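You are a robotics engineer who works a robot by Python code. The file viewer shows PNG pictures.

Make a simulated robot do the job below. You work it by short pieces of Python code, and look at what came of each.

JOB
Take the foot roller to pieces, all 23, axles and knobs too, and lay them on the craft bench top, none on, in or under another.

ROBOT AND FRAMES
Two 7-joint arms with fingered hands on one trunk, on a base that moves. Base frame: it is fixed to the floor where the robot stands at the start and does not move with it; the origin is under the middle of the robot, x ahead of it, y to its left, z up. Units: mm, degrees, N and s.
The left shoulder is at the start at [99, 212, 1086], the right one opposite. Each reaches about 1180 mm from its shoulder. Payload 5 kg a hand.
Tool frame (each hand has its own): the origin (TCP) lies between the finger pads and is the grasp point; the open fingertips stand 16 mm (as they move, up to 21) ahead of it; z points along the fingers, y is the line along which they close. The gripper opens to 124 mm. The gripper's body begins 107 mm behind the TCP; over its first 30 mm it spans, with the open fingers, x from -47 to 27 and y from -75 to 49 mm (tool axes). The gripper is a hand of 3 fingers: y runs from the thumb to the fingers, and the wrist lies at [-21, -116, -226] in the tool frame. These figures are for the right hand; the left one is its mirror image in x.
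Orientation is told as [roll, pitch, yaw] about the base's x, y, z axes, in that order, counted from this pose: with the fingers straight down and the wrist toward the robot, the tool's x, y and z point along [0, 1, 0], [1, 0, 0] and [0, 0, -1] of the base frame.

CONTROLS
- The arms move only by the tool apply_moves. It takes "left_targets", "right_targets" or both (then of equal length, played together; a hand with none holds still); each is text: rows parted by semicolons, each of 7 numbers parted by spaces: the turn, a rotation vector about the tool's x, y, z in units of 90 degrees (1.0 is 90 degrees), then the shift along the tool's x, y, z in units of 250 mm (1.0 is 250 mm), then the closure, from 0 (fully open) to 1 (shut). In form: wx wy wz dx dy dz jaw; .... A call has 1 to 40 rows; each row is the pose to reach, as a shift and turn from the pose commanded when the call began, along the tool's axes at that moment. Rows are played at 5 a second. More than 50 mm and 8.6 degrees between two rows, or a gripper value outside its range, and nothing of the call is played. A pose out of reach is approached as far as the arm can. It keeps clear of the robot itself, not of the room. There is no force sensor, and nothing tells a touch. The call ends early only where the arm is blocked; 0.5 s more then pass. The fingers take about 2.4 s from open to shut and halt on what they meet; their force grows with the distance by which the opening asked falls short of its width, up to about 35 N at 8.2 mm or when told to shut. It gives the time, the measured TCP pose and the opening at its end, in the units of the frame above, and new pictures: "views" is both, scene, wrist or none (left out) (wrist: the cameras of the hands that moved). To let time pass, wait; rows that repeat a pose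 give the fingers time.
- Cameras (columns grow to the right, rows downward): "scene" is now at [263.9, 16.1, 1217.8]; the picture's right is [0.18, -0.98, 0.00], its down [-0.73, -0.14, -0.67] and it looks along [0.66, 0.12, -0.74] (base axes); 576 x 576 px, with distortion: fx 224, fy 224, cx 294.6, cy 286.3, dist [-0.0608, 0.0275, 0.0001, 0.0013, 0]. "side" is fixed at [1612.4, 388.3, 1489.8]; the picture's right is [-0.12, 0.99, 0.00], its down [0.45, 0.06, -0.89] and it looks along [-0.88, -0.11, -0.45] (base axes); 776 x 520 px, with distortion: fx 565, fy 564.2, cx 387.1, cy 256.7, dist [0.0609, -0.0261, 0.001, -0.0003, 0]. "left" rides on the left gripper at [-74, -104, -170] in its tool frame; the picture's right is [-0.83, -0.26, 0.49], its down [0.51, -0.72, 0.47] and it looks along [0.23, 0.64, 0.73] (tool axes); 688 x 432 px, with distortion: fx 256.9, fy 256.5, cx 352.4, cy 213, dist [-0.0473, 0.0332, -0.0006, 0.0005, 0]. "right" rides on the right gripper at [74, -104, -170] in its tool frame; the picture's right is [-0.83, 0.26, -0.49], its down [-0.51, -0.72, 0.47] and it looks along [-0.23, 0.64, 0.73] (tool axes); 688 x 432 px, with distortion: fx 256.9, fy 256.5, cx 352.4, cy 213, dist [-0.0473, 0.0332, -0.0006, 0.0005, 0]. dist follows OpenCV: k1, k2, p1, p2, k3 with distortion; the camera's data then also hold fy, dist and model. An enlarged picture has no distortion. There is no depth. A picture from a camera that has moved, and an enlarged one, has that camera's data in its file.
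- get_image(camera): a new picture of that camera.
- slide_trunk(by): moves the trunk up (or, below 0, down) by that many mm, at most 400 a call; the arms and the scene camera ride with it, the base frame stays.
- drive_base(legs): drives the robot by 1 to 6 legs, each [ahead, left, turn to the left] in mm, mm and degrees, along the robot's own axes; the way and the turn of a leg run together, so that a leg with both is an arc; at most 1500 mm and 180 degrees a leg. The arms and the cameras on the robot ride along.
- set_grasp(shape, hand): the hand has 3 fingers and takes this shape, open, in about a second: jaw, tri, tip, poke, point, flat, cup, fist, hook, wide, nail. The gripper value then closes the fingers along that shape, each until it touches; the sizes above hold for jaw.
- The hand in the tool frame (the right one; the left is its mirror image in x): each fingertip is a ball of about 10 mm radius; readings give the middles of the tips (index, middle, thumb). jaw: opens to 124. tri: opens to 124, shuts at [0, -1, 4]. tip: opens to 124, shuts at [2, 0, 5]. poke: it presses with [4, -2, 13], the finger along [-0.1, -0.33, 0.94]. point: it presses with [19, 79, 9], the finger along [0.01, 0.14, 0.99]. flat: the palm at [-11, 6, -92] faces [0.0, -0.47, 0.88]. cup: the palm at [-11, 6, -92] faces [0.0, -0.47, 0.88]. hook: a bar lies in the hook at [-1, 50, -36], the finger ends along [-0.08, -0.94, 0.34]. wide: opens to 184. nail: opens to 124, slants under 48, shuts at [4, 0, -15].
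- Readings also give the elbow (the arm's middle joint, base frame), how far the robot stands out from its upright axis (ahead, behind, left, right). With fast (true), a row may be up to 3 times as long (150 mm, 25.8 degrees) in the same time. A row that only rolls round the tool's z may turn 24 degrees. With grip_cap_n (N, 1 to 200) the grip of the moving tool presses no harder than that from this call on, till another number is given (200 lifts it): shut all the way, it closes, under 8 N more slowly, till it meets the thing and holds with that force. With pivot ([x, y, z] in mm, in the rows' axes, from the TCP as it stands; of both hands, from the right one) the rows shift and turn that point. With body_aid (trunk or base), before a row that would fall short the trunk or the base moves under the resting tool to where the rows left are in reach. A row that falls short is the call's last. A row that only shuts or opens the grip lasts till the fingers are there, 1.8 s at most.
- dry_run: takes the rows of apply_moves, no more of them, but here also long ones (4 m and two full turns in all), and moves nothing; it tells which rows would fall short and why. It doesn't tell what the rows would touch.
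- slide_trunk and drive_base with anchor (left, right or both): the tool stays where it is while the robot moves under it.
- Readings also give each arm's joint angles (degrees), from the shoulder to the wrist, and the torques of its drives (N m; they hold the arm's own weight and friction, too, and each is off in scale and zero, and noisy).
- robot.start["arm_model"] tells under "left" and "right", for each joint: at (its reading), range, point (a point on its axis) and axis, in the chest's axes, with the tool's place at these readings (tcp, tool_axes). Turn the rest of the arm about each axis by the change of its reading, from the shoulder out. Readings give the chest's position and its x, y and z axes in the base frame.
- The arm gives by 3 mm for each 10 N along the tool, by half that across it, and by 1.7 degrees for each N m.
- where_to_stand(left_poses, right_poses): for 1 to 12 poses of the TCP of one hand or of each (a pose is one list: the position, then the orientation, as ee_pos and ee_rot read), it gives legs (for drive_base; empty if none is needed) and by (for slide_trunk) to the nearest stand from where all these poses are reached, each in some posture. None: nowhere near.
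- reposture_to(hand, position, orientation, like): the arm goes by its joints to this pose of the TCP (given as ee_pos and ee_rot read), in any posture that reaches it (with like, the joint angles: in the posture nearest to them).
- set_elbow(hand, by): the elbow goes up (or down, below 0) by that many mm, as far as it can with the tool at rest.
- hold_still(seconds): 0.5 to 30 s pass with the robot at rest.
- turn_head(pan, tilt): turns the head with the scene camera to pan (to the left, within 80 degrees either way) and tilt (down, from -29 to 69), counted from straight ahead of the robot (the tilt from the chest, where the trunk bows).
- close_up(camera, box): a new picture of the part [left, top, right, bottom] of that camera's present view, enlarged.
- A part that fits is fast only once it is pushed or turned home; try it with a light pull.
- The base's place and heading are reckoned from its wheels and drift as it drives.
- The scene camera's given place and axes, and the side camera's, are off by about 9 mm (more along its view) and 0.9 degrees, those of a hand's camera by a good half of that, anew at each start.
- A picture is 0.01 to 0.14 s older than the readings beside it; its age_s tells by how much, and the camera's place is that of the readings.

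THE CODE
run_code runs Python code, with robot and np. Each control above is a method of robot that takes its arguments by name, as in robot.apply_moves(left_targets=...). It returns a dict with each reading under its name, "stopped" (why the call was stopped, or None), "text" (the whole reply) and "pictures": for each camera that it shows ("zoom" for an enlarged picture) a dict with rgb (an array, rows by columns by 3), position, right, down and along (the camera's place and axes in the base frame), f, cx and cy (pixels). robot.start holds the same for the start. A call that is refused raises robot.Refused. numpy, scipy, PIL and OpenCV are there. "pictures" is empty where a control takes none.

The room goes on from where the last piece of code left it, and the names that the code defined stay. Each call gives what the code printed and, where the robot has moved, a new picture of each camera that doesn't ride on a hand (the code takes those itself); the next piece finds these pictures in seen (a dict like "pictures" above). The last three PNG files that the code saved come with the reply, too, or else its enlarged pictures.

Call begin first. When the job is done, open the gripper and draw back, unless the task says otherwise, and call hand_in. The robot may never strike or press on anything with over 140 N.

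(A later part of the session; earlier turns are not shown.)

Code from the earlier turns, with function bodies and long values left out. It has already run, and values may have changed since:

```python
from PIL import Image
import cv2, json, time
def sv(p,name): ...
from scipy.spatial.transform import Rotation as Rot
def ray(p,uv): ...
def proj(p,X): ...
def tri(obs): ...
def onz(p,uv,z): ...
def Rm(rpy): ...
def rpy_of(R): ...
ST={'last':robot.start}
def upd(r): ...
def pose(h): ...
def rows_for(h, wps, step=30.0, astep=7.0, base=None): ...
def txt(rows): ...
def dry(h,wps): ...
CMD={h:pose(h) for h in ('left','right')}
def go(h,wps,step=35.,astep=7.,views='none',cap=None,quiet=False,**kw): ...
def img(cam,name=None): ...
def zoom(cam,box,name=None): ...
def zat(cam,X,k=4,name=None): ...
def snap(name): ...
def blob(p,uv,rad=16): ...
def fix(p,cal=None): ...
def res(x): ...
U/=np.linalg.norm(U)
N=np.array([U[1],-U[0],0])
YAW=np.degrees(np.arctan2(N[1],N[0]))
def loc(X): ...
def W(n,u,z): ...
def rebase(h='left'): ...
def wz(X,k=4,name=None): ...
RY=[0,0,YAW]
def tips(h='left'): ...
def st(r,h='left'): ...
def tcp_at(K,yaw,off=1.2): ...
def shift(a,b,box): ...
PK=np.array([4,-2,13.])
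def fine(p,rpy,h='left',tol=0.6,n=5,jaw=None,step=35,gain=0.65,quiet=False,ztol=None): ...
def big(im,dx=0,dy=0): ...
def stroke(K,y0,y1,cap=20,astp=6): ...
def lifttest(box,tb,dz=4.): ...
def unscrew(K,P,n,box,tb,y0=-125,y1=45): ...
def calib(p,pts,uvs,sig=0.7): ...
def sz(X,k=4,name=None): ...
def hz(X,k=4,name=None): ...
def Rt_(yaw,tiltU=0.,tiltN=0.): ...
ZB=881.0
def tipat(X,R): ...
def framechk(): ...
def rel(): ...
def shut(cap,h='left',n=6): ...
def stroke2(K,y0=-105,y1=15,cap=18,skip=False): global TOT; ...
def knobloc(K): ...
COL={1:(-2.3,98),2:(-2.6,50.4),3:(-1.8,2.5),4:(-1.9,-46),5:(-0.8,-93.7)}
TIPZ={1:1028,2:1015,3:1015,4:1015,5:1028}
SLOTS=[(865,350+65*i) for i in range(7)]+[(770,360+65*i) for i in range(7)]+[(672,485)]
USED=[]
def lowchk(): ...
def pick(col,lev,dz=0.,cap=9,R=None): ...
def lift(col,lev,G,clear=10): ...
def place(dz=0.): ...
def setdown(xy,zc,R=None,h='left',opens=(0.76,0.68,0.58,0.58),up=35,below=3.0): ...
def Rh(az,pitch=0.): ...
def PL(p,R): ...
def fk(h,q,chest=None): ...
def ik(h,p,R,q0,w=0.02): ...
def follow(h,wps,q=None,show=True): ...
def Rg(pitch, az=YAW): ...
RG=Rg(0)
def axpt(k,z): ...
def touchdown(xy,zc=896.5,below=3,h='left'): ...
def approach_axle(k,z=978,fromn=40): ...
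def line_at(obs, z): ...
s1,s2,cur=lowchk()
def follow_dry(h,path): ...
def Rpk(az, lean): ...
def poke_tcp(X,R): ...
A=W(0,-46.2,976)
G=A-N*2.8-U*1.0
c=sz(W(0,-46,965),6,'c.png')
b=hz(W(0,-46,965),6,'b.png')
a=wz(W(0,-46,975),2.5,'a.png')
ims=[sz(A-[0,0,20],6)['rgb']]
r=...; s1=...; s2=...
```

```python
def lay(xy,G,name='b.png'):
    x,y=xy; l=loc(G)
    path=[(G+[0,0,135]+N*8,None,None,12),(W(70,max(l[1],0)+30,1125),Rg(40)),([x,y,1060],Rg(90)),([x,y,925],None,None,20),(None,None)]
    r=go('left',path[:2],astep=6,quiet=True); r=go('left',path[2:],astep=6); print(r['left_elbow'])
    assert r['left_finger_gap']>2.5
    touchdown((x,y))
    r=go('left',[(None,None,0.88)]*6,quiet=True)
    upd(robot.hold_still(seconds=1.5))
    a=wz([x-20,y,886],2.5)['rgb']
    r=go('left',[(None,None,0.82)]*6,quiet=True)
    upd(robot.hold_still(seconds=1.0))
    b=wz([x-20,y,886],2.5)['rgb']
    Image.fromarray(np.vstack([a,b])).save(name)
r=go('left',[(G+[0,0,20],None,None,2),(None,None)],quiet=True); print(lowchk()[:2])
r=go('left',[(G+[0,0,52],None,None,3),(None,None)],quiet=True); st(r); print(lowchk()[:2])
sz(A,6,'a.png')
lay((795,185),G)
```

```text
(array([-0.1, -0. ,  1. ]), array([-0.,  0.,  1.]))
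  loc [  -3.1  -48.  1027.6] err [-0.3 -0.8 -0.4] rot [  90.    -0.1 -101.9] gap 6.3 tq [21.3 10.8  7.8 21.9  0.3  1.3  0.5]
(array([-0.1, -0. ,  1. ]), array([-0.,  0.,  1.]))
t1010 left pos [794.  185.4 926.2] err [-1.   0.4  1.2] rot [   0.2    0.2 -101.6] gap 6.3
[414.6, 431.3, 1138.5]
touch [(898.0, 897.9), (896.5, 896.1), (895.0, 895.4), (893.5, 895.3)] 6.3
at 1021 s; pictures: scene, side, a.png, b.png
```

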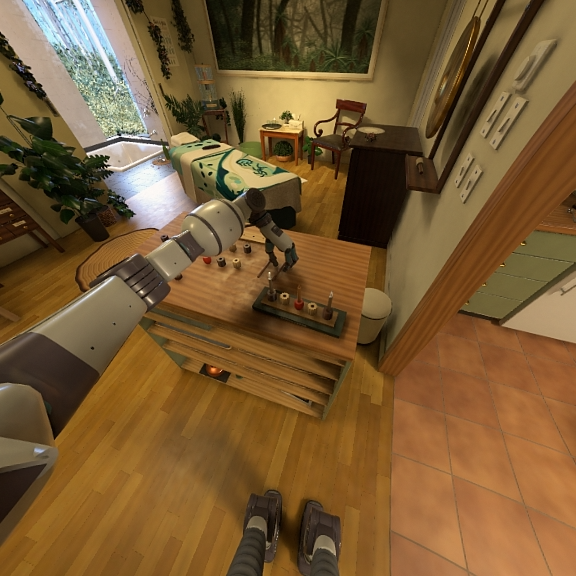

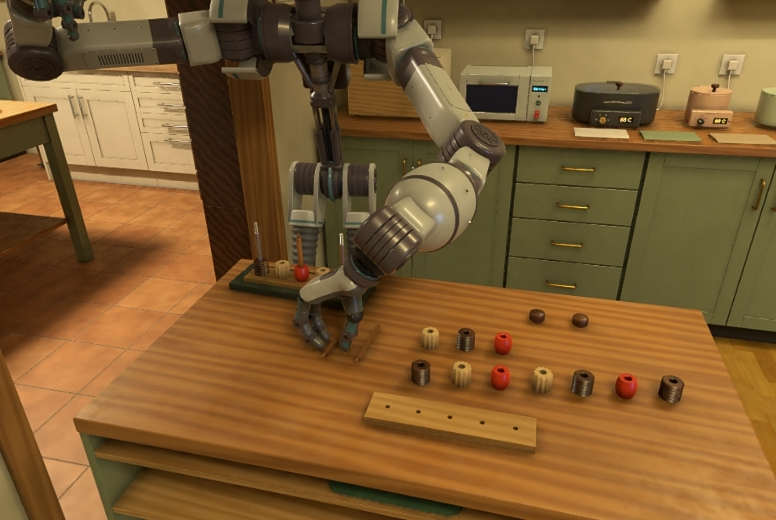

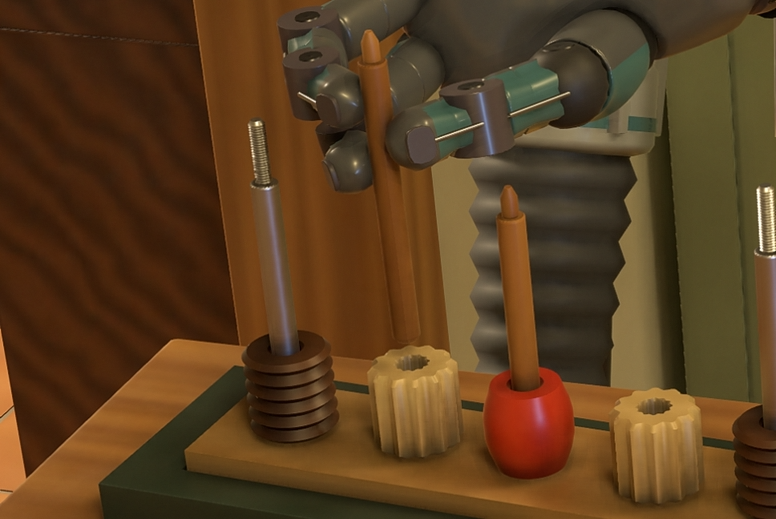

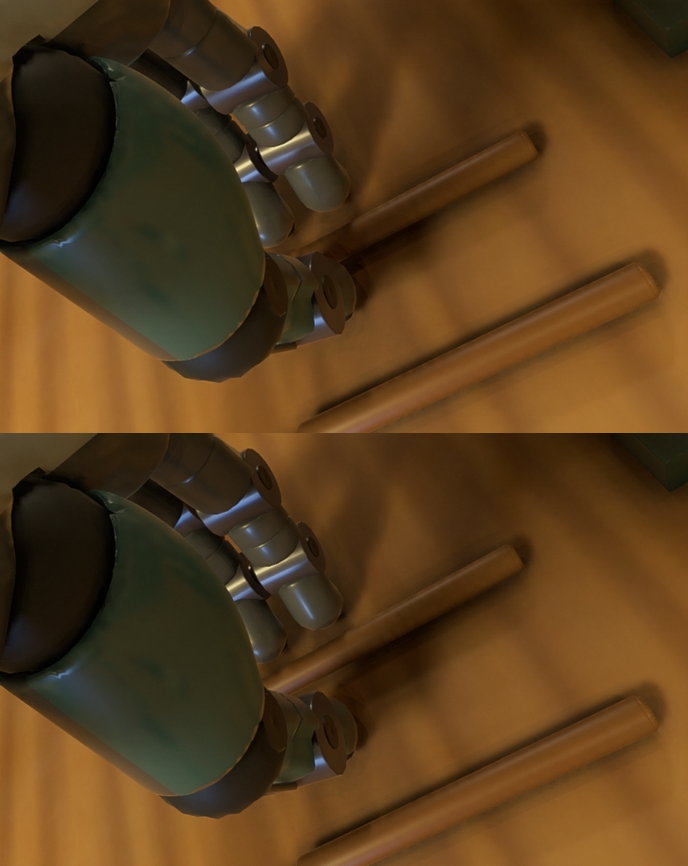

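```python
def still(X,k=6):
    a=sz(X,k)['rgb']; upd(robot.hold_still(seconds=1.0)); b=sz(X,k)['rgb']
    d=cv2.GaussianBlur(np.abs(a.astype(np.float32)-b).mean(2),(0,0),3); return float(d.max())
print(still([780,185,886]))
p=CMD['left'][0]
go('left',[(p+[0,0,25],None,None,4),([780,200,1070],None,0.6)],quiet=True)
go('left',[(W(10,70,1075),RY)],astep=8); rebase('left')
follow('left',[(W(0,50,932),RY),(W(0,-46,932),RY)])
a=wz(W(0,0,935),2.5,'a.png'); c=sz(W(0,0,950),6,'c.png'); b=hz(W(0,0,950),5,'b.png')
```

```text
38.607643127441406
t1028 left pos [ 619.1  142.7 1076.5] err [ 0.1 -0.9  1.5] rot [  0.1  -0.4 -11.5] gap 47.1
0.0 [ 58.  49. -59. 124.  32. -77.  53.] elb [ 278.  552. 1101.] wr [ 496.  171. 1158.]
0.0 [ 60.  38. -63. 124.  26. -86.  58.] elb [ 322.  481. 1064.] wr [ 476.   77. 1158.]
at 1028 s; pictures: scene, side, a.png, c.png, b.png
```

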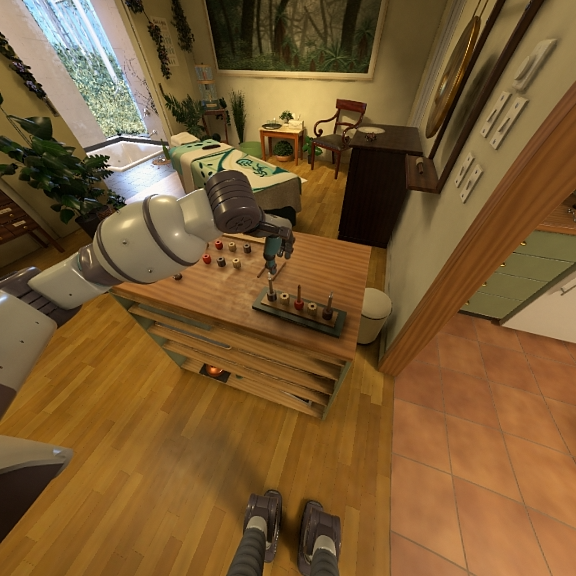

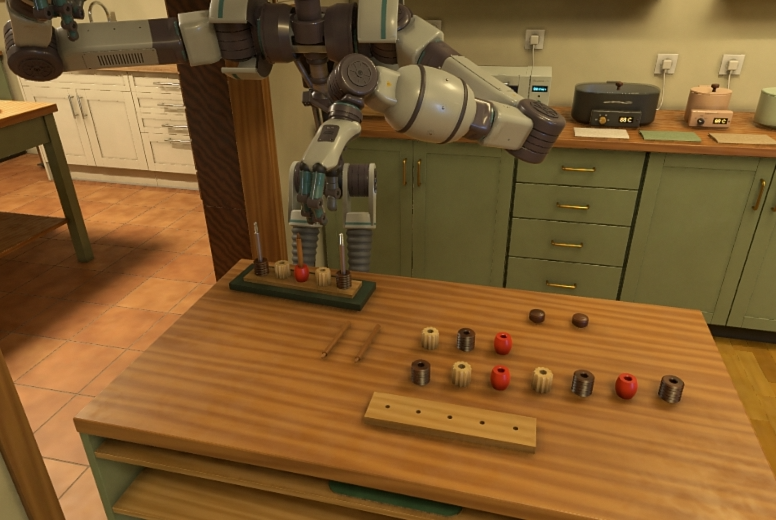

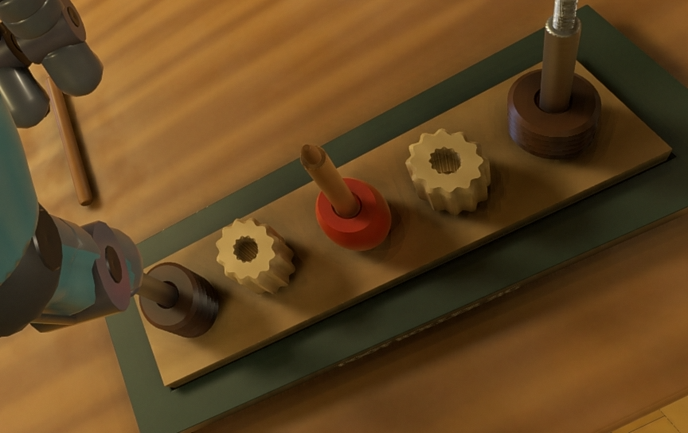

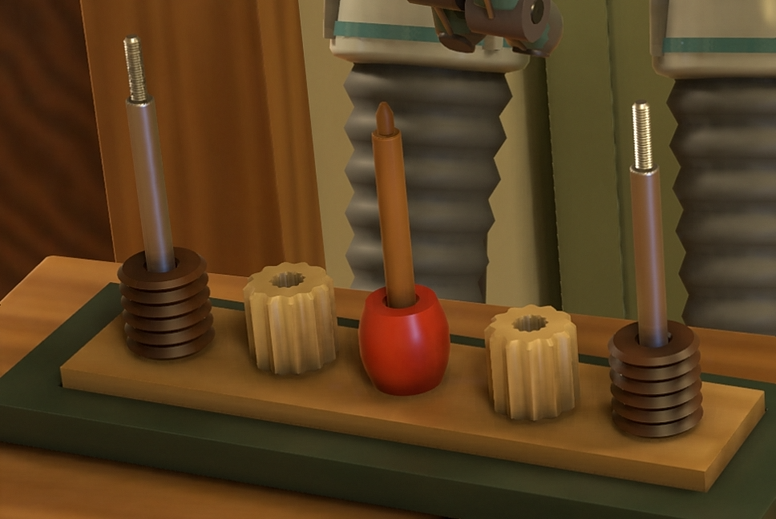

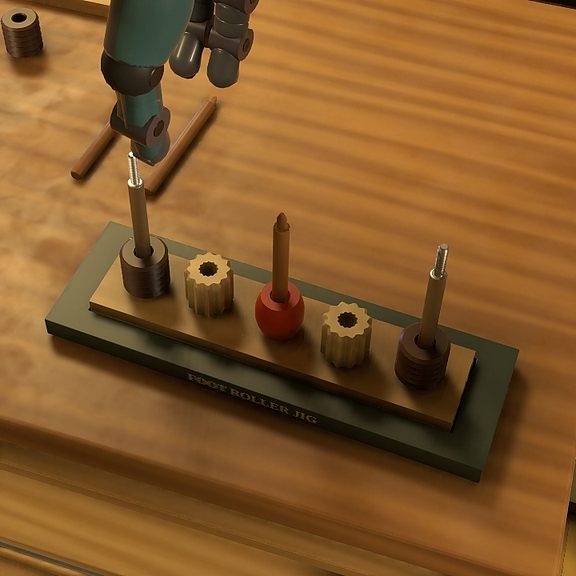

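```python
d1=sz([780,215,886],8); upd(robot.hold_still(seconds=3.0)); d2=sz([780,215,886],8)
Image.fromarray(np.vstack([d1['rgb'],d2['rgb']])).save('a.png')
print(cv2.GaussianBlur(np.abs(d1['rgb'].astype(np.float32)-d2['rgb']).mean(2),(0,0),3).max())
for n,o in [('r2',[(a,(245,249)),(c,(531,322)),(b,(208,268))]),('r4',[(a,(445,161)),(c,(288,280)),(b,(347,319))]),('tip3',[(a,(308,152)),(c,(385,104)),(b,(281,214))])]:
    X,e=tri(o); print(n,loc(X),e)
```

```text
1.3078653
r2 [  2.4  53.2 939.7] [0.6, 0.4, 0.7]
r4 [ -1.5 -43.5 939.1] [1.0, 0.6, 1.1]
tip3 [  -0.7    2.4 1014.8] [1.3, 0.5, 1.2]
at 1031 s; pictures: scene, side, a.png
```

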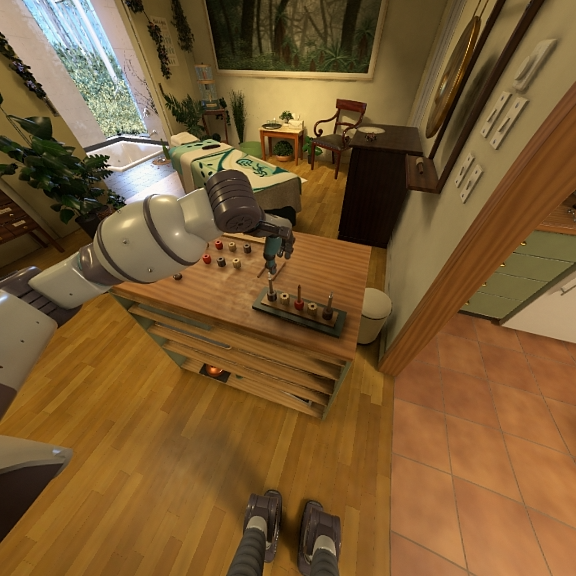

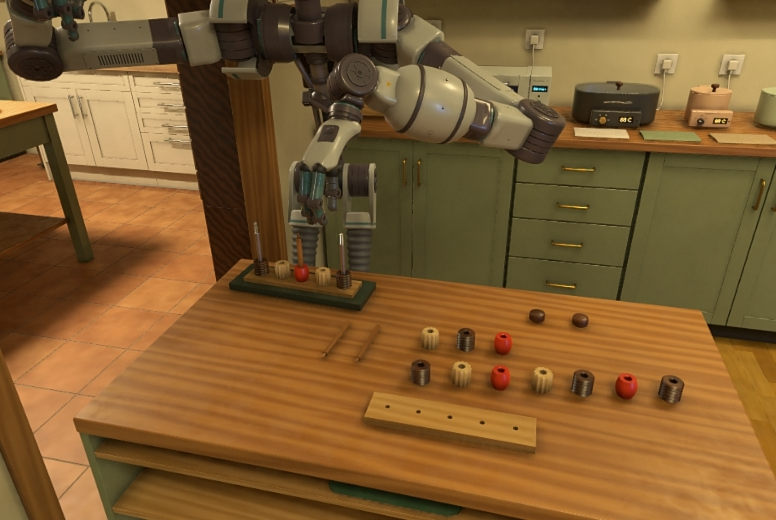

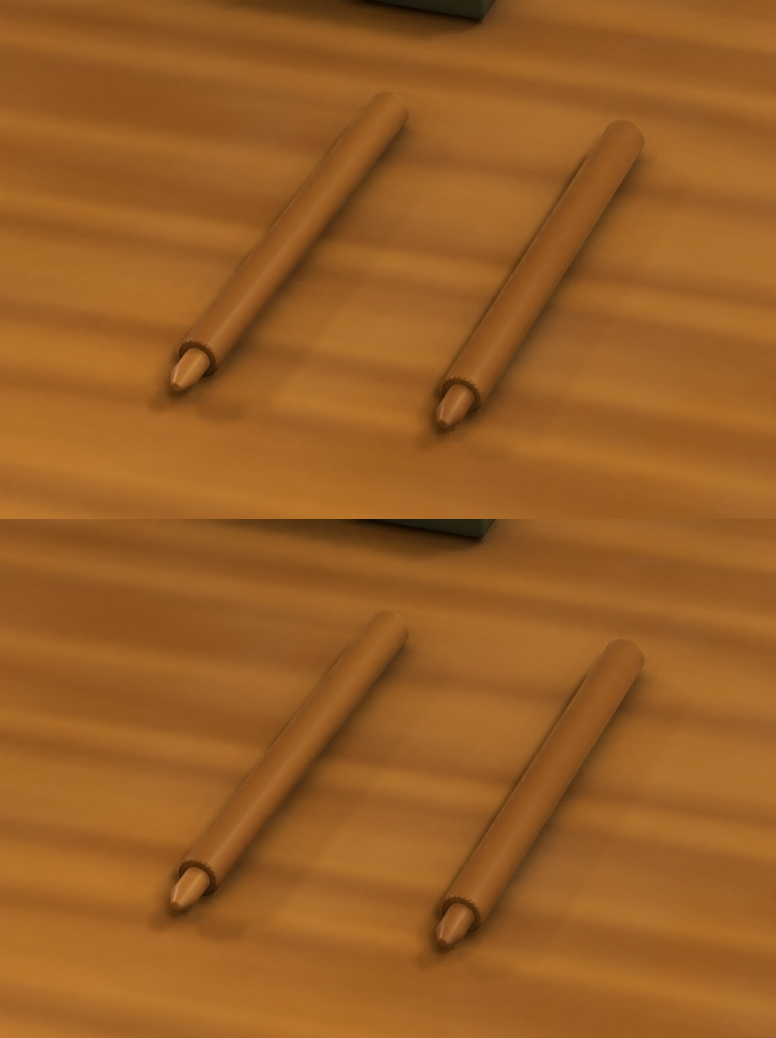

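```python
def place(dz=0.):
    xy=SLOTS[len(USED)]
    p,R=CMD['left']; zt=max(p[2],1066)
    go('left',[([p[0],p[1],zt],None,None,12),([max(p[0]+40,650),300,zt],None),([xy[0],xy[1],975],None)],quiet=True,step=35)
    setdown(xy,ZB+16+4.3+dz,opens=(0.76,0.7,0.63,0.63),up=50)
    USED.append(xy)
    go('left',[([xy[0],xy[1],990],None),([700,300,1066],RY)],quiet=True,step=45)
print(dry('left',[([650,300,1066],RY)]+[([x,y,900],None) for x,y in SLOTS[10:]]))
REFS=zoom('side',[220,200,390,320])['rgb']
COL[4]=(-1.3,-43.8); COL[2]=(2.2,53); TIPZ[2]=TIPZ[4]=1028
G=pick(4,1,dz=4); t1=hz(G+[0,0,40],4)['rgb']; cur=lift(4,1,G,clear=6); place(dz=4)
G=pick(2,1,dz=4,R=Rt_(YAW,0,5)); t2=hz(G+[0,0,40],4)['rgb']; sz(G+[0,0,50],5,'c.png'); cur=lift(2,1,G,clear=6); place(dz=4)
Image.fromarray(np.hstack([t1,t2])).save('a.png'); zoom('side',[220,200,390,320],'b.png')
```

```text
every row is in reach
left fingertips at the last pose, as now bent (base frame): [[700.0, 467.0, 893.0], [706.0, 490.0, 893.0], [635.0, 492.0, 894.0]]
fine t1037 left loc [ -3.4 -44.1 931.4] err [-1.  -0.1  0.1] ang 0.4 n 2 gap 47.1
grip gap 20.6 tips [ 15.1 -56.2 926.2  16.3 -31.9 927.7 -26.7 -44.5 927.8]
after 8: [ 0. -0.  1.] [-0. -0.  1.]
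  loc [  -1.4  -43.5 1058.2] err [ 1.1  0.3 -0.1] rot [ -0.1   0.2 -11.7] gap 20.7 tq [40.4  3.5 10.8  9.6 -1.   0.5  0.5]
after lift: [ 0. -0.  1.] [-0. -0.  1.]
setdown (770, 555) [(906.8, 907.8), (905.3, 905.8), (903.8, 904.6), (902.3, 904.1)] gap 22.0
fine t1068 left loc [  2.2  53.2 930.2] err [ 1.2 -0.1 -1.1] ang 0.1 n 3 gap 48.5
grip gap 22.0 tips [ 21.9  39.6 924.7  22.   65.7 927.2 -23.1  54.5 927. ]
after 8: [0. 0. 1.] [-0. -0.  1.]
  loc [   1.5   53.3 1058.1] err [ 0.5  0.3 -0.2] rot [  4.9   0.  -11.8] gap 20.8 tq [39.5  7.  11.4  9.3 -0.9  0.5  0.6]
after lift: [0. 0. 1.] [-0. -0.  1.]
setdown (770, 620) [(906.8, 906.9), (905.3, 905.1), (903.8, 905.6)] gap 21.7
at 1091 s; pictures: scene, side, c.png, a.png, b.png
```

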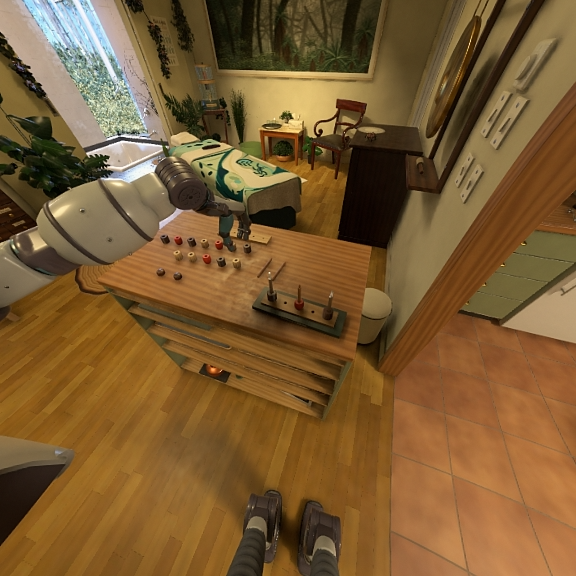

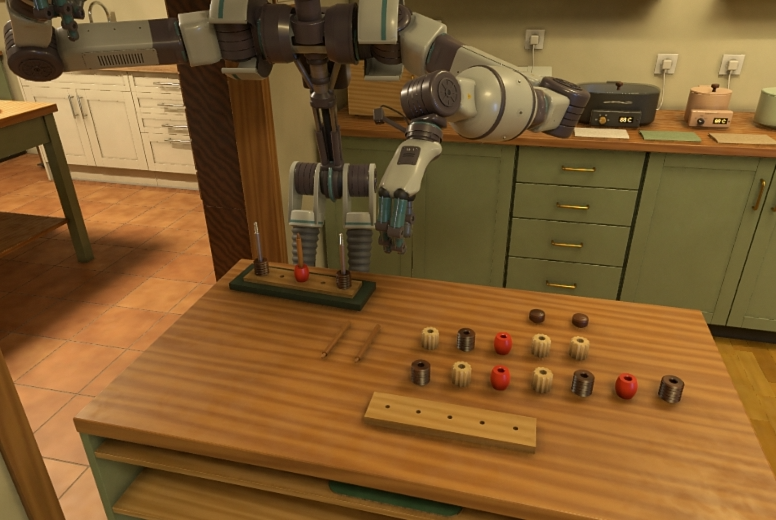

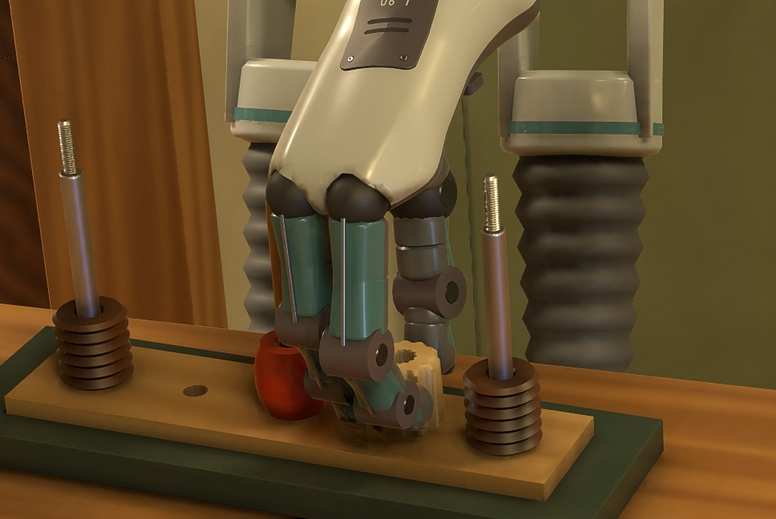

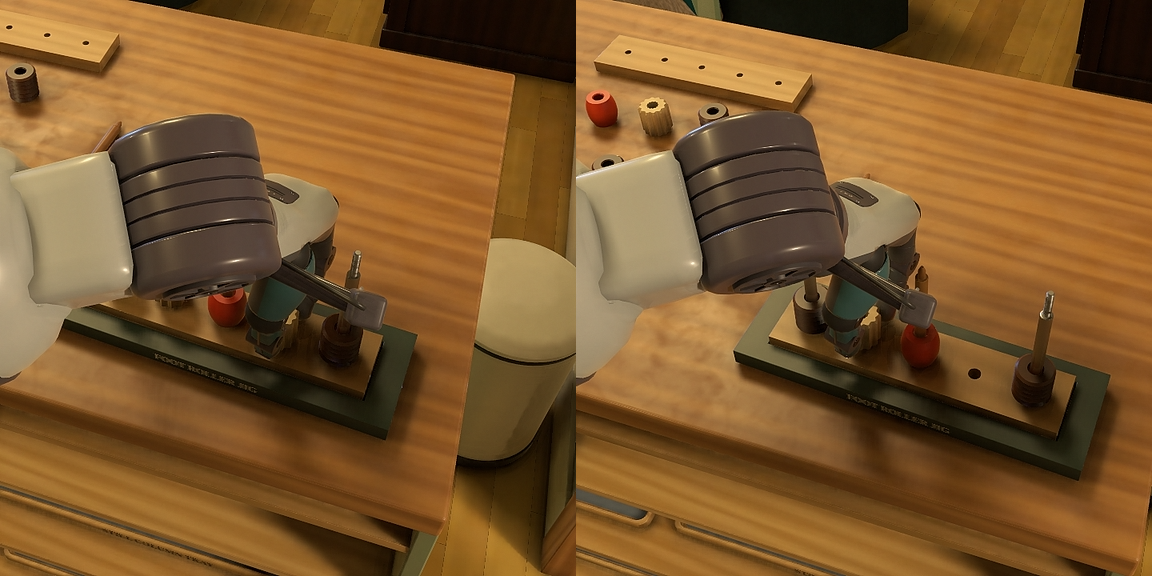

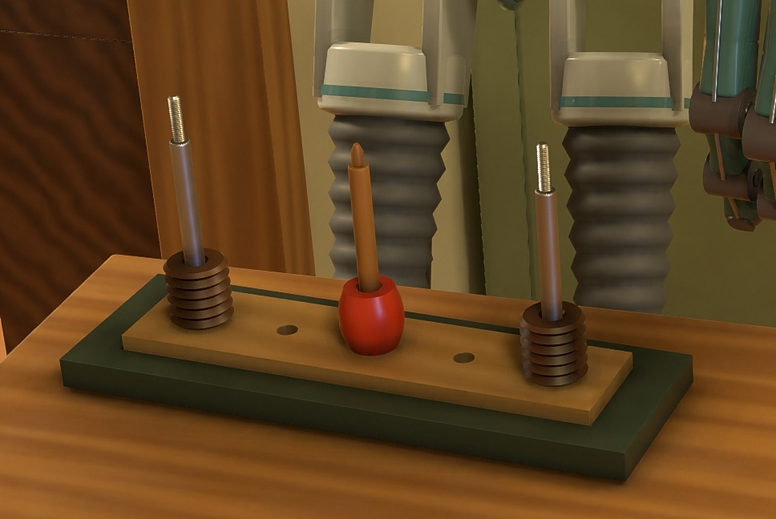

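```python
RR=Rt_(YAW+90,48)
TC=np.array([4.6,0.5,4.0])   # index tip centre in the right tool frame (poke)
def rt(X,R=RR): return np.array(X)-R@TC
print(rpy_of(RR))
rebase('right')
rp=[([660,-230,1250],Rt_(40,10)),(rt(W(70,-60,1060)),RR),(rt(W(15,-46,945)),RR),(rt(W(0,-46,916)),RR),(rt(W(60,-46,980)),RR),(rt(W(60,50,980)),RR),(rt(W(0,50,916)),RR)]
follow('right',rp); print(dry('right',rp))
A=W(0.3,2.7,976); G=A-N*2.8-U*1.0; l=loc(G)
go('left',[([720,230,1130],Rg(90),0.8)],astep=8,quiet=True)
go('left',[(W(60,l[1]+30,1125),Rg(45)),(W(-10,l[1],1095),Rg(0))],astep=7,quiet=True); rebase('left')
go('left',[(W(-40,l[1],1060),RG),(G-N*35,RG,None,15),(None,None)])
```

```text
[48.   0.  78.2]
0.0 [  82.   50.  -38.  106.  -94.   94. -171.] elb [ 345. -564. 1230.] wr [ 624. -329. 1482.]
70.0 [  62.   14.  -26.   82.  -90.  107. -172.] elb [ 398. -312. 1036.] wr [ 770. -154. 1217.]
83.6 [  58.   23.  -42.   89.  -90.   90. -172.] elb [ 361. -374. 1022.] wr [ 707. -117. 1125.]
86.7 [  58.   25.  -48.   91.  -90.   85. -172.] elb [ 355. -392. 1026.] wr [ 688. -110. 1102.]
87.9 [  61.   20.  -38.   83.  -90.   95. -172.] elb [ 382. -353. 1034.] wr [ 746. -132. 1156.]
85.6 [  67.   15.  -47.   78.  -90.   86. -172.] elb [ 418. -311. 1062.] wr [ 757.  -43. 1158.]
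82.1 [  64.   19.  -56.   85.  -90.   77. -172.] elb [ 397. -340. 1046.] wr [ 701.  -23. 1100.]
right hand would fall short: row 2, 3, 4, 5, 6, 7 (row 2: joint 7 at its end (1 is at the shoulder); short by 246.0 mm and 44.0 degrees; another posture of the arm reaches the last pose; with body_aid the robot looks for a place from which the rows are in reach)
right fingertips at the last pose, as now bent (base frame): [[606.0, 125.0, 915.0], [660.0, 108.0, 943.0], [641.0, 112.0, 954.0]]
t1100 left pos [558.9  86.4 974.6] err [ 0.4 -0.1 -1.4] rot [  90.    -0.2 -101.6] gap 25.2
at 1100 s; pictures: scene, side
```

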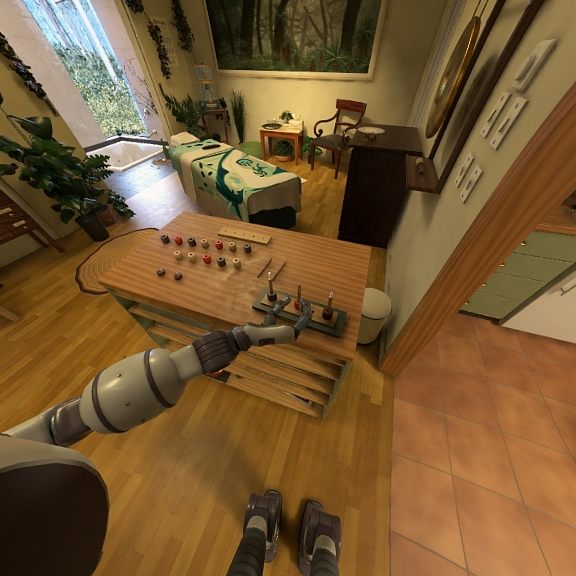

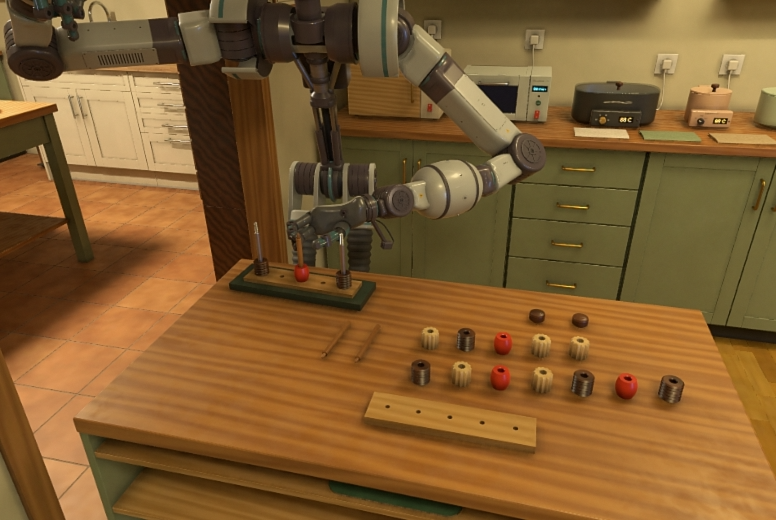

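```python
qr=np.array(ST['last']['right_joint angles']); print(qr,pose('right')[0])
q0=qr.copy(); q0[4]+=180; q0[5]*=-1; q0[6]+=180
Pr=np.array([560,-290,1340.]); Rr=Rt_(25,0)
q1,e=ik('right',Pr,Rr,q0); print(q1,e)
for t in np.linspace(0,1,7):
    p,R,pts=fk('right',qr+(q1-qr)*t); print(p.round(0),'cam',(p+R@[74,-104,-170]).round(0),'wr',pts[5].round(0))
follow('right',rp,q=q1)
```

```text
[  91.6   66.2  -31.6  124.1 -100.4  107.9 -133.8] [ 539.  -339.2 1385. ]
[ 84.3  63.3 -30.1 122.6  85.2 -96.7  26.4] 0.004112848869577583
[ 539. -341. 1384.] cam [ 435. -267. 1554.] wr [ 423. -362. 1610.]
[ 492. -155. 1468.] cam [ 427. -258. 1642.] wr [ 430. -362. 1603.]
[ 450. -113. 1653.] cam [ 475. -321. 1692.] wr [ 437. -361. 1596.]
[ 533. -207. 1771.] cam [ 546. -367. 1631.] wr [ 444. -360. 1588.]
[ 670. -297. 1695.] cam [ 546. -341. 1527.] wr [ 451. -360. 1581.]
[ 694. -306. 1495.] cam [ 482. -291. 1489.] wr [ 458. -359. 1573.]
[ 560. -290. 1340.] cam [ 434. -267. 1510.] wr [ 464. -358. 1565.]
0.0 [ 82.  50. -38. 105.  85. -94.  10.] elb [ 346. -564. 1230.] wr [ 624. -329. 1482.]
0.0 [ 72.  20. -44.  71. 107. -99. -16.] elb [ 430. -354. 1101.] wr [ 811. -148. 1194.]
0.0 [ 62.  21. -47.  75. 102. -92. -20.] elb [ 386. -357. 1040.] wr [ 760. -123. 1079.]
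0.0 [ 60.  21. -47.  76. 101. -91. -21.] elb [ 373. -359. 1027.] wr [ 746. -120. 1050.]
0.0 [ 68.  19. -46.  68. 104. -96. -22.] elb [ 415. -341. 1071.] wr [ 804. -132. 1114.]
0.0 [ 71.   9. -49.  59. 101. -93. -22.] elb [ 443. -264. 1087.] wr [ 824.  -39. 1114.]
0.0 [ 64.  12. -50.  68.  99. -88. -21.] elb [ 404. -283. 1036.] wr [ 765.  -26. 1050.]
at 1100 s; pictures: none, as the robot has not moved
```

```python
r=upd(robot.reposture_to(hand='right',position=[float(v) for v in Pr],orientation=[0,0,25],like=[float(v) for v in q1])); print(r['stopped'],r['right_joint angles'],r['right_ee_pos'],r['left_ee_pos'])
rebase('right'); print(dry('right',rp[:4]))
r=go('right',rp[:2]+[(rt(W(60,-50,990)),RR,None,20),(None,None)],astep=6); print(r['right_joint angles'],r['right_elbow'],r['left_ee_pos'])
img('right','r.png'); hz(W(30,-30,950),3,'b.png')
```

```text
None [105.8, 72.4, -58.8, 122.8, 90.8, -83.0, 26.7] [560.1, -289.8, 1339.5] [558.9, 86.5, 974.7]
every row is in reach
right fingertips at the last pose, as now bent (base frame): [[582.0, 32.0, 916.0], [637.0, 15.0, 943.0], [618.0, 19.0, 954.0]]
t1110 right pos [646.6  11.7 988.4] err [-2.6 -2.5 -0.9] rot [48.7  0.2 78.3] gap 0.0
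[78.2, 25.7, -67.7, 69.1, 121.5, -85.1, -25.3] [438.3, -388.5, 1141.0] [559.1, 86.3, 974.7]
at 1110 s; pictures: scene, side, r.png, b.png
```

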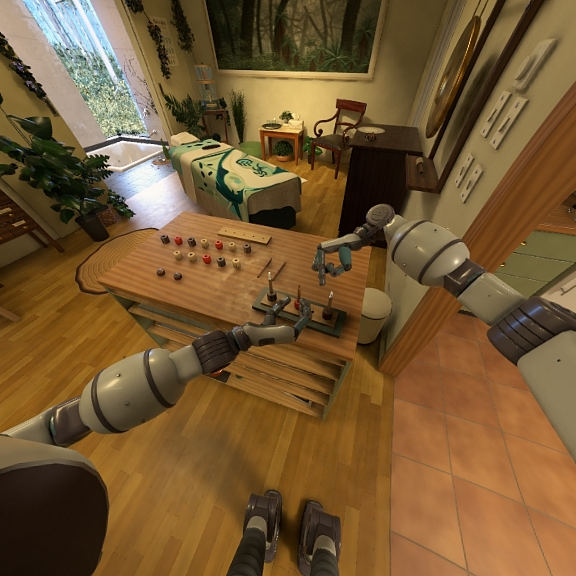

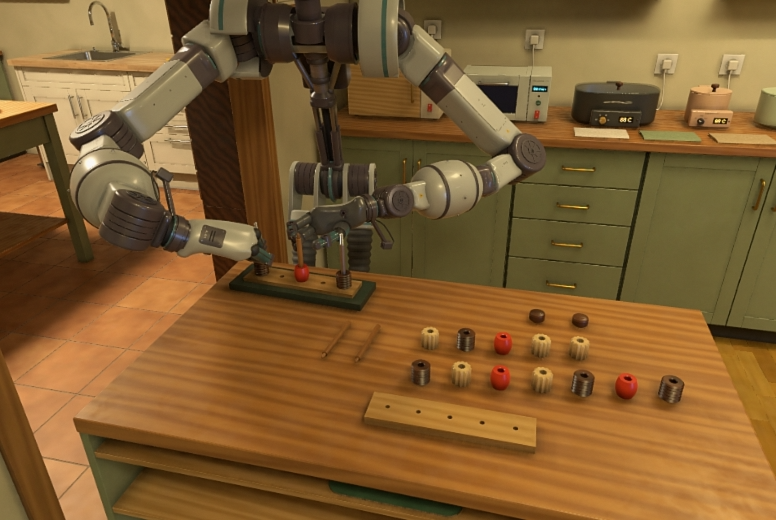

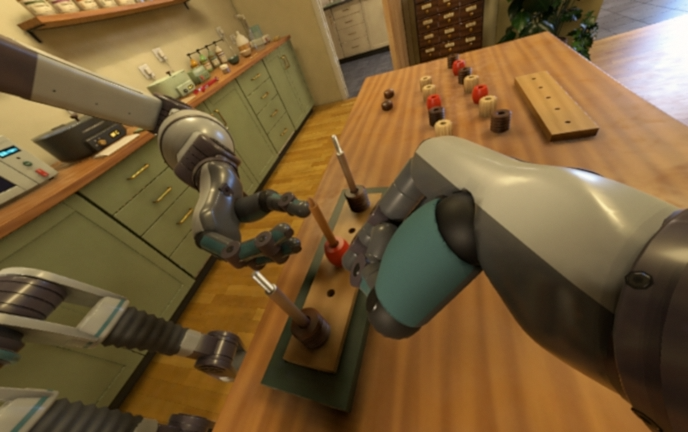

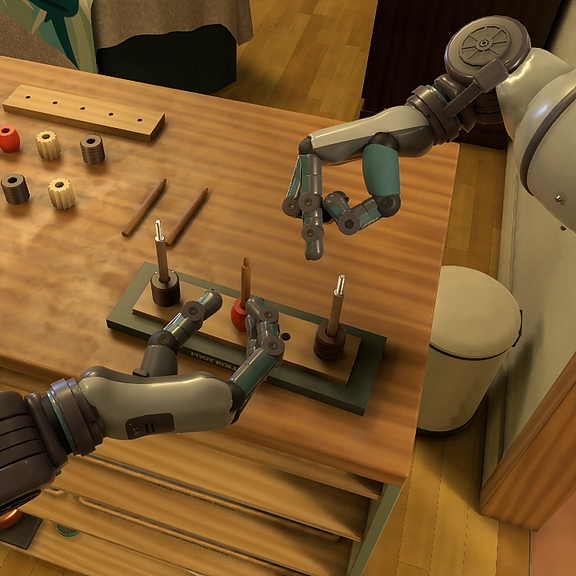

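```python
rebase('right')
go('right',[(rt(W(35,-46,950)),RR,None,10),(rt(W(3,-46,928)),None,None,6),(None,None)],quiet=True)
fine(rt(W(0.5,-46,923)),RR,h='right',n=3,tol=0.8,gain=0.5,step=3); print(tips('right'))
hz(W(15,-46,940),6,'b.png'); zat('right',W(0,-46,925),2.5,'a.png'); sz(W(0,-30,940),5,'c.png')
```

```text
fine t1114 right loc [  6.4 -46.2 922.3] err [-0.1  0.3  0. ] ang 0.2 n 2 gap 0.0
[[  0.6 -44.8 923.1]
 [ 57.7 -49.8 950.1]
 [ 39.1 -50.3 961.6]]
at 1114 s; pictures: scene, side, b.png, a.png, c.png
```

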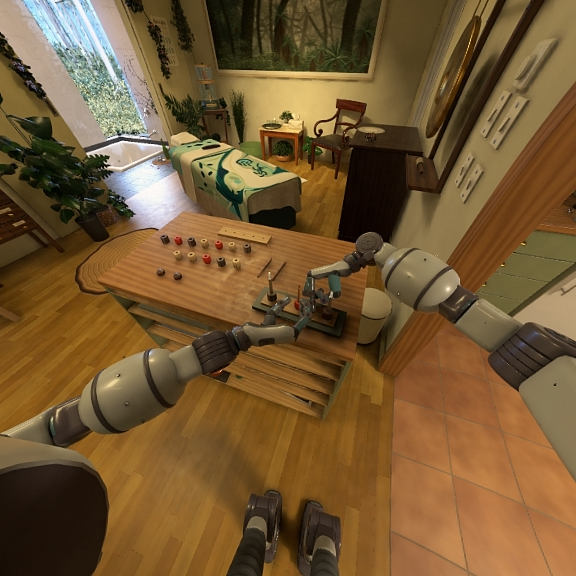

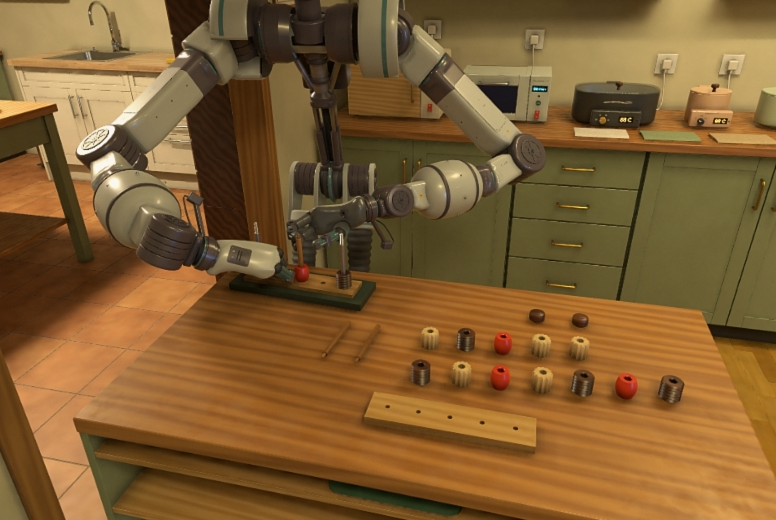

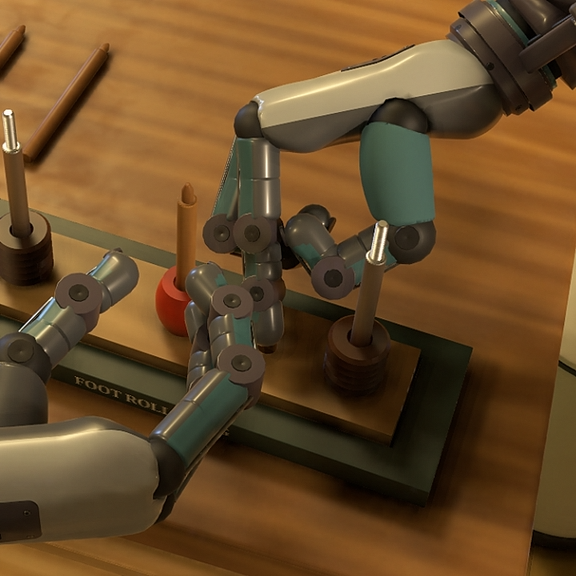

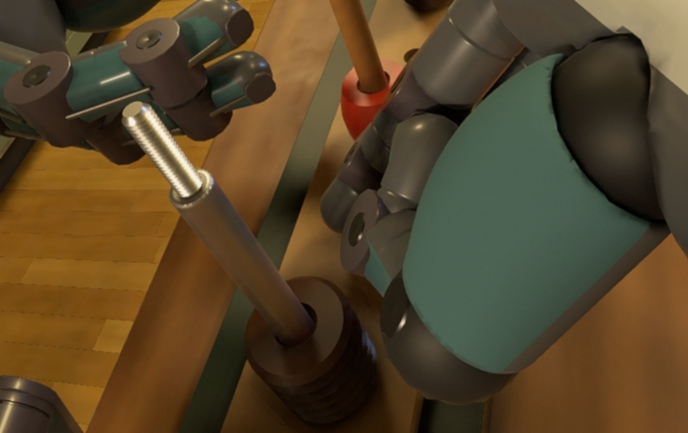

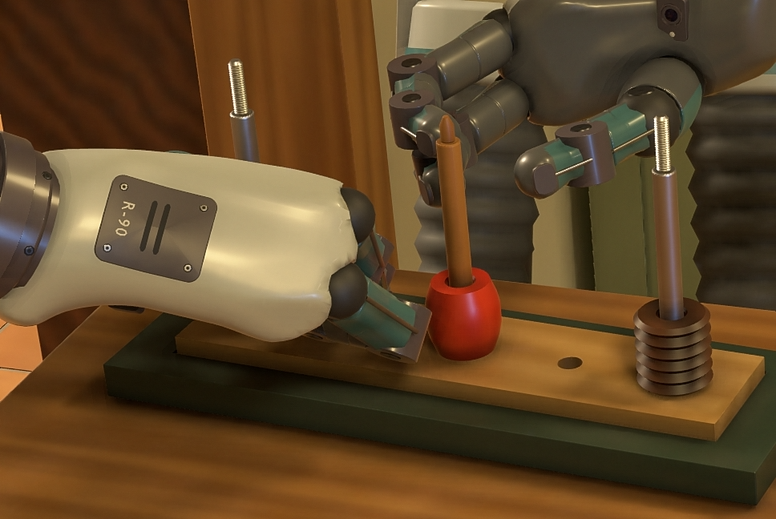

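```python
def rchk():
    cur=zoom('side',[220,200,390,320])['rgb']
    return shift(REFS,cur,(575,385,615,430)), shift(REFS,cur,(530,135,560,200)), cur
for z in (917,914,911):
    r=go('right',[(rt(W(0.5-max(0,916-z)*0.25,-46,z)),None,None,1.5),(None,None)],quiet=True); st(r,'right')
print(tips('right')[0], rchk()[:2])
rebase('left')
fine(G-N*22,RG,step=6,n=2,tol=1.0,gain=0.5)
go('left',[(G,None,None,3),(None,None)],quiet=True); fine(G,RG,n=6,tol=0.8,gain=0.5); print(tips().ravel())
r=shut(18,n=8); st(r); print(tips().ravel())
ims=[sz(A-[0,0,10],7)['rgb']]
for dz in (2,3.5,5):
    r=go('left',[(G+[0,0,dz],None,None,1.5),(None,None)],quiet=True); st(r); s1,s2,_=rchk(); print(s1,s2)
    if abs(s1[1])>2.5 or r['left_finger_gap']<2: break
ims.append(sz(A-[0,0,10],7)['rgb'])
Image.fromarray(np.vstack(ims)).save('a.png'); hz(A,6,'b.png')
```

```text
loc [  4.8 -46.7 916.9] err [-1.8 -0.2  0.6] rot [48.1  0.  78.4] gap 0.0 tq [41.   2.4 13.5  8.7  1.7 -0.2 -0.1]
  loc [  6.6 -45.4 915.8] err [0.5 1.1 2.5] rot [48.1 -0.1 78.3] gap 0.0 tq [36.3  3.1 11.   8.1  0.8 -0.4 -0.2]
  loc [  6.9 -45.8 915.4] err [1.6 0.7 5.1] rot [48.1 -0.2 78.2] gap 0.0 tq [34.1  3.   9.1  7.8  0.1 -0.3 -0.3]
[  0.4 -45.3 916.7] (array([ 0. , -0.2,  1. ]), array([ 0.2, -0.4,  0.9]))
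fine t1119 left loc [-24.3   2.6 976.6] err [0.3 0.9 0.6] ang 0.4 n 1 gap 25.2
fine t1123 left loc [ -2.4   2.1 975.2] err [ 0.2  0.4 -0.8] ang 0.2 n 2 gap 25.2
[  2.5 -20.4 963.3   2.1 -19.9 986.9   0.9  25.1 974.8]
  loc [ -2.7   2.5 975.5] err [-0.2  0.8 -0.5] rot [  90.1   -0.1 -101.6] gap 5.5 tq [19.3 12.2  8.1 21.8  0.4  1.4  0.6]
[  2.7  -8.4 963.3   2.6  -6.7 987.1   0.5  16.4 975. ]
  loc [ -2.1   1.9 978.2] err [0.4 0.2 0.2] rot [  90.1   -0.1 -101.6] gap 5.5 tq [20.2 13.2  8.1 22.   0.5  1.4  0.6]
[ 0.2 -1.3  0.8] [-1.9 -2.   1. ]
  loc [ -2.2   1.9 978.6] err [ 0.3  0.2 -0.9] rot [  90.1   -0.1 -101.6] gap 5.5 tq [19.7 12.5  8.4 21.9  0.5  1.4  0.6]
[ 0.2 -1.3  0.8] [-1.9 -1.9  1. ]
  loc [ -2.2   2.4 980.4] err [ 0.3  0.7 -0.6] rot [  90.1   -0.1 -101.6] gap 4.8 tq [20.2 13.3  8.4 22.1  0.5  1.4  0.6]
[ 0.2 -1.3  0.8] [-1.9 -1.9  1. ]
at 1129 s; pictures: scene, side, a.png, b.png
```

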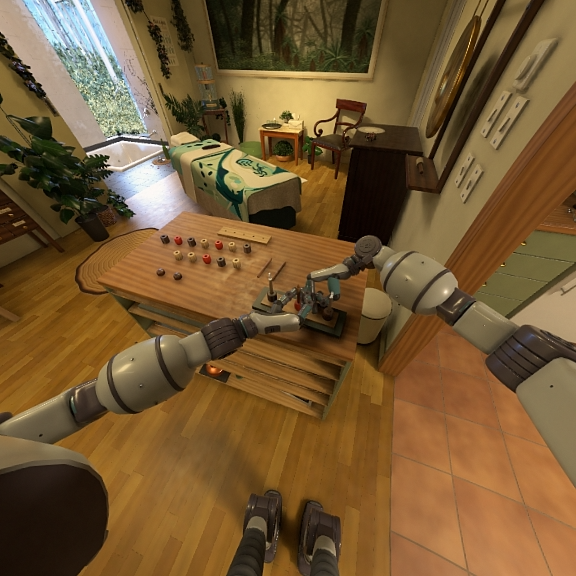

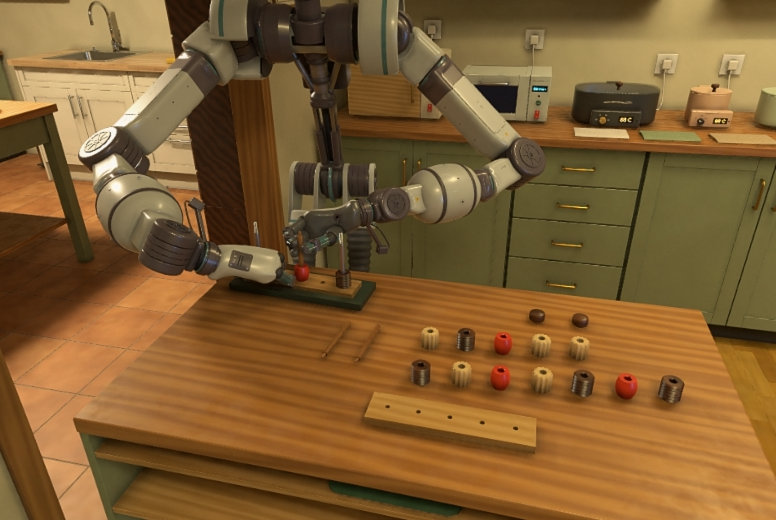

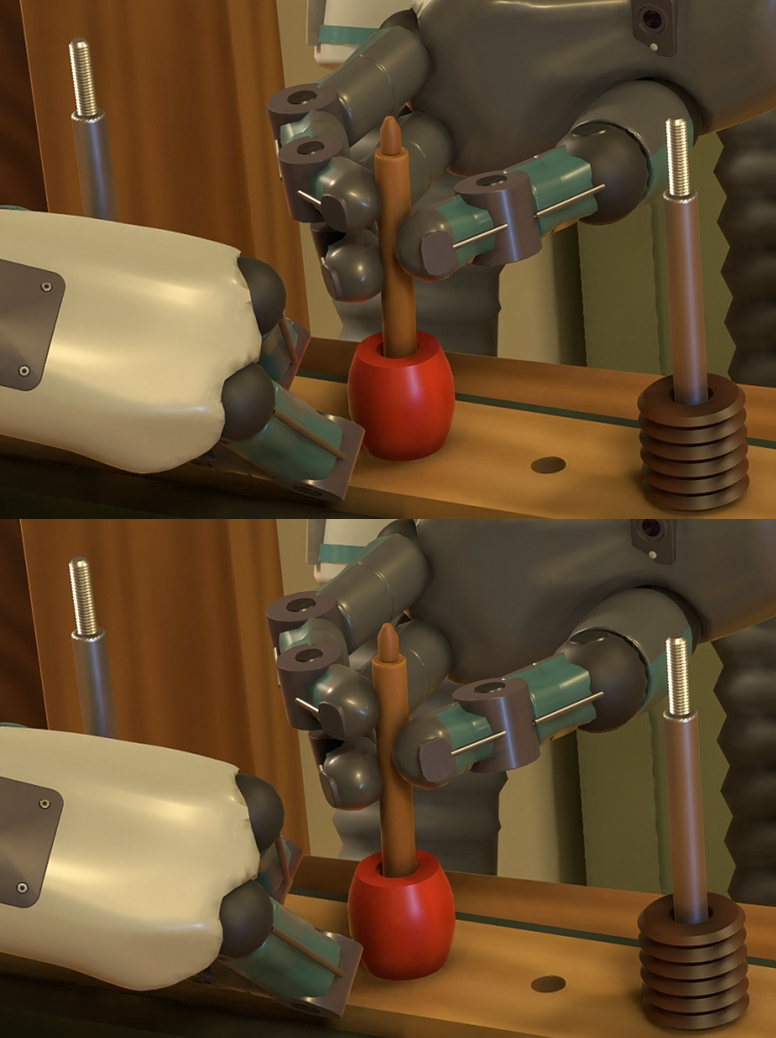

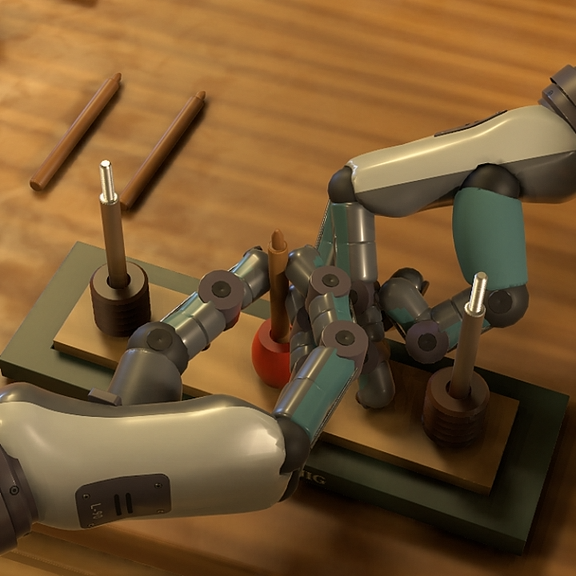

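```python
r=go('left',[(G+[0,0,18],None,None,2),(None,None)],quiet=True,cap=10); print(rchk()[:2])
r=go('left',[(G+[0,0,52],None,None,3),(None,None)],quiet=True); st(r); print(rchk()[:2])
sz(A,6,'a.png')
def right_away(u=-46):
    go('right',[(rt(W(2,u,925)),None,None,3),(rt(W(40,u,955)),None,None,8),(rt(W(70,min(u,-60),1040)),None,None,20),([640,-260,1180],Rt_(45,15))],astep=7,quiet=True)
    print('right elbow',ST['last']['right_elbow'])
right_away()
lay((790,125),G)
```

```text
(array([ 0.2, -1.4,  0.8]), array([-1.9, -1.9,  1. ]))
  loc [  -4.1    1.2 1027.4] err [-1.6 -0.5 -0.6] rot [  90.    -0.1 -101.6] gap 5.0 tq [21.4 13.2  8.7 20.6  0.4  1.2  0.5]
(array([ 0.6, -1.7,  0.8]), array([-1.9, -2. ,  1. ]))
right elbow [285.9, -621.9, 1294.6]
t1146 left pos [789.3 125.5 925.3] err [-0.7  0.5  0.3] rot [  -0.2    0.3 -101.9] gap 3.5
[428.8, 412.0, 1148.1]
touch [(898.0, 896.9), (896.5, 896.7), (895.0, 896.5)] 3.6
at 1157 s; pictures: scene, side, a.png, b.png
```

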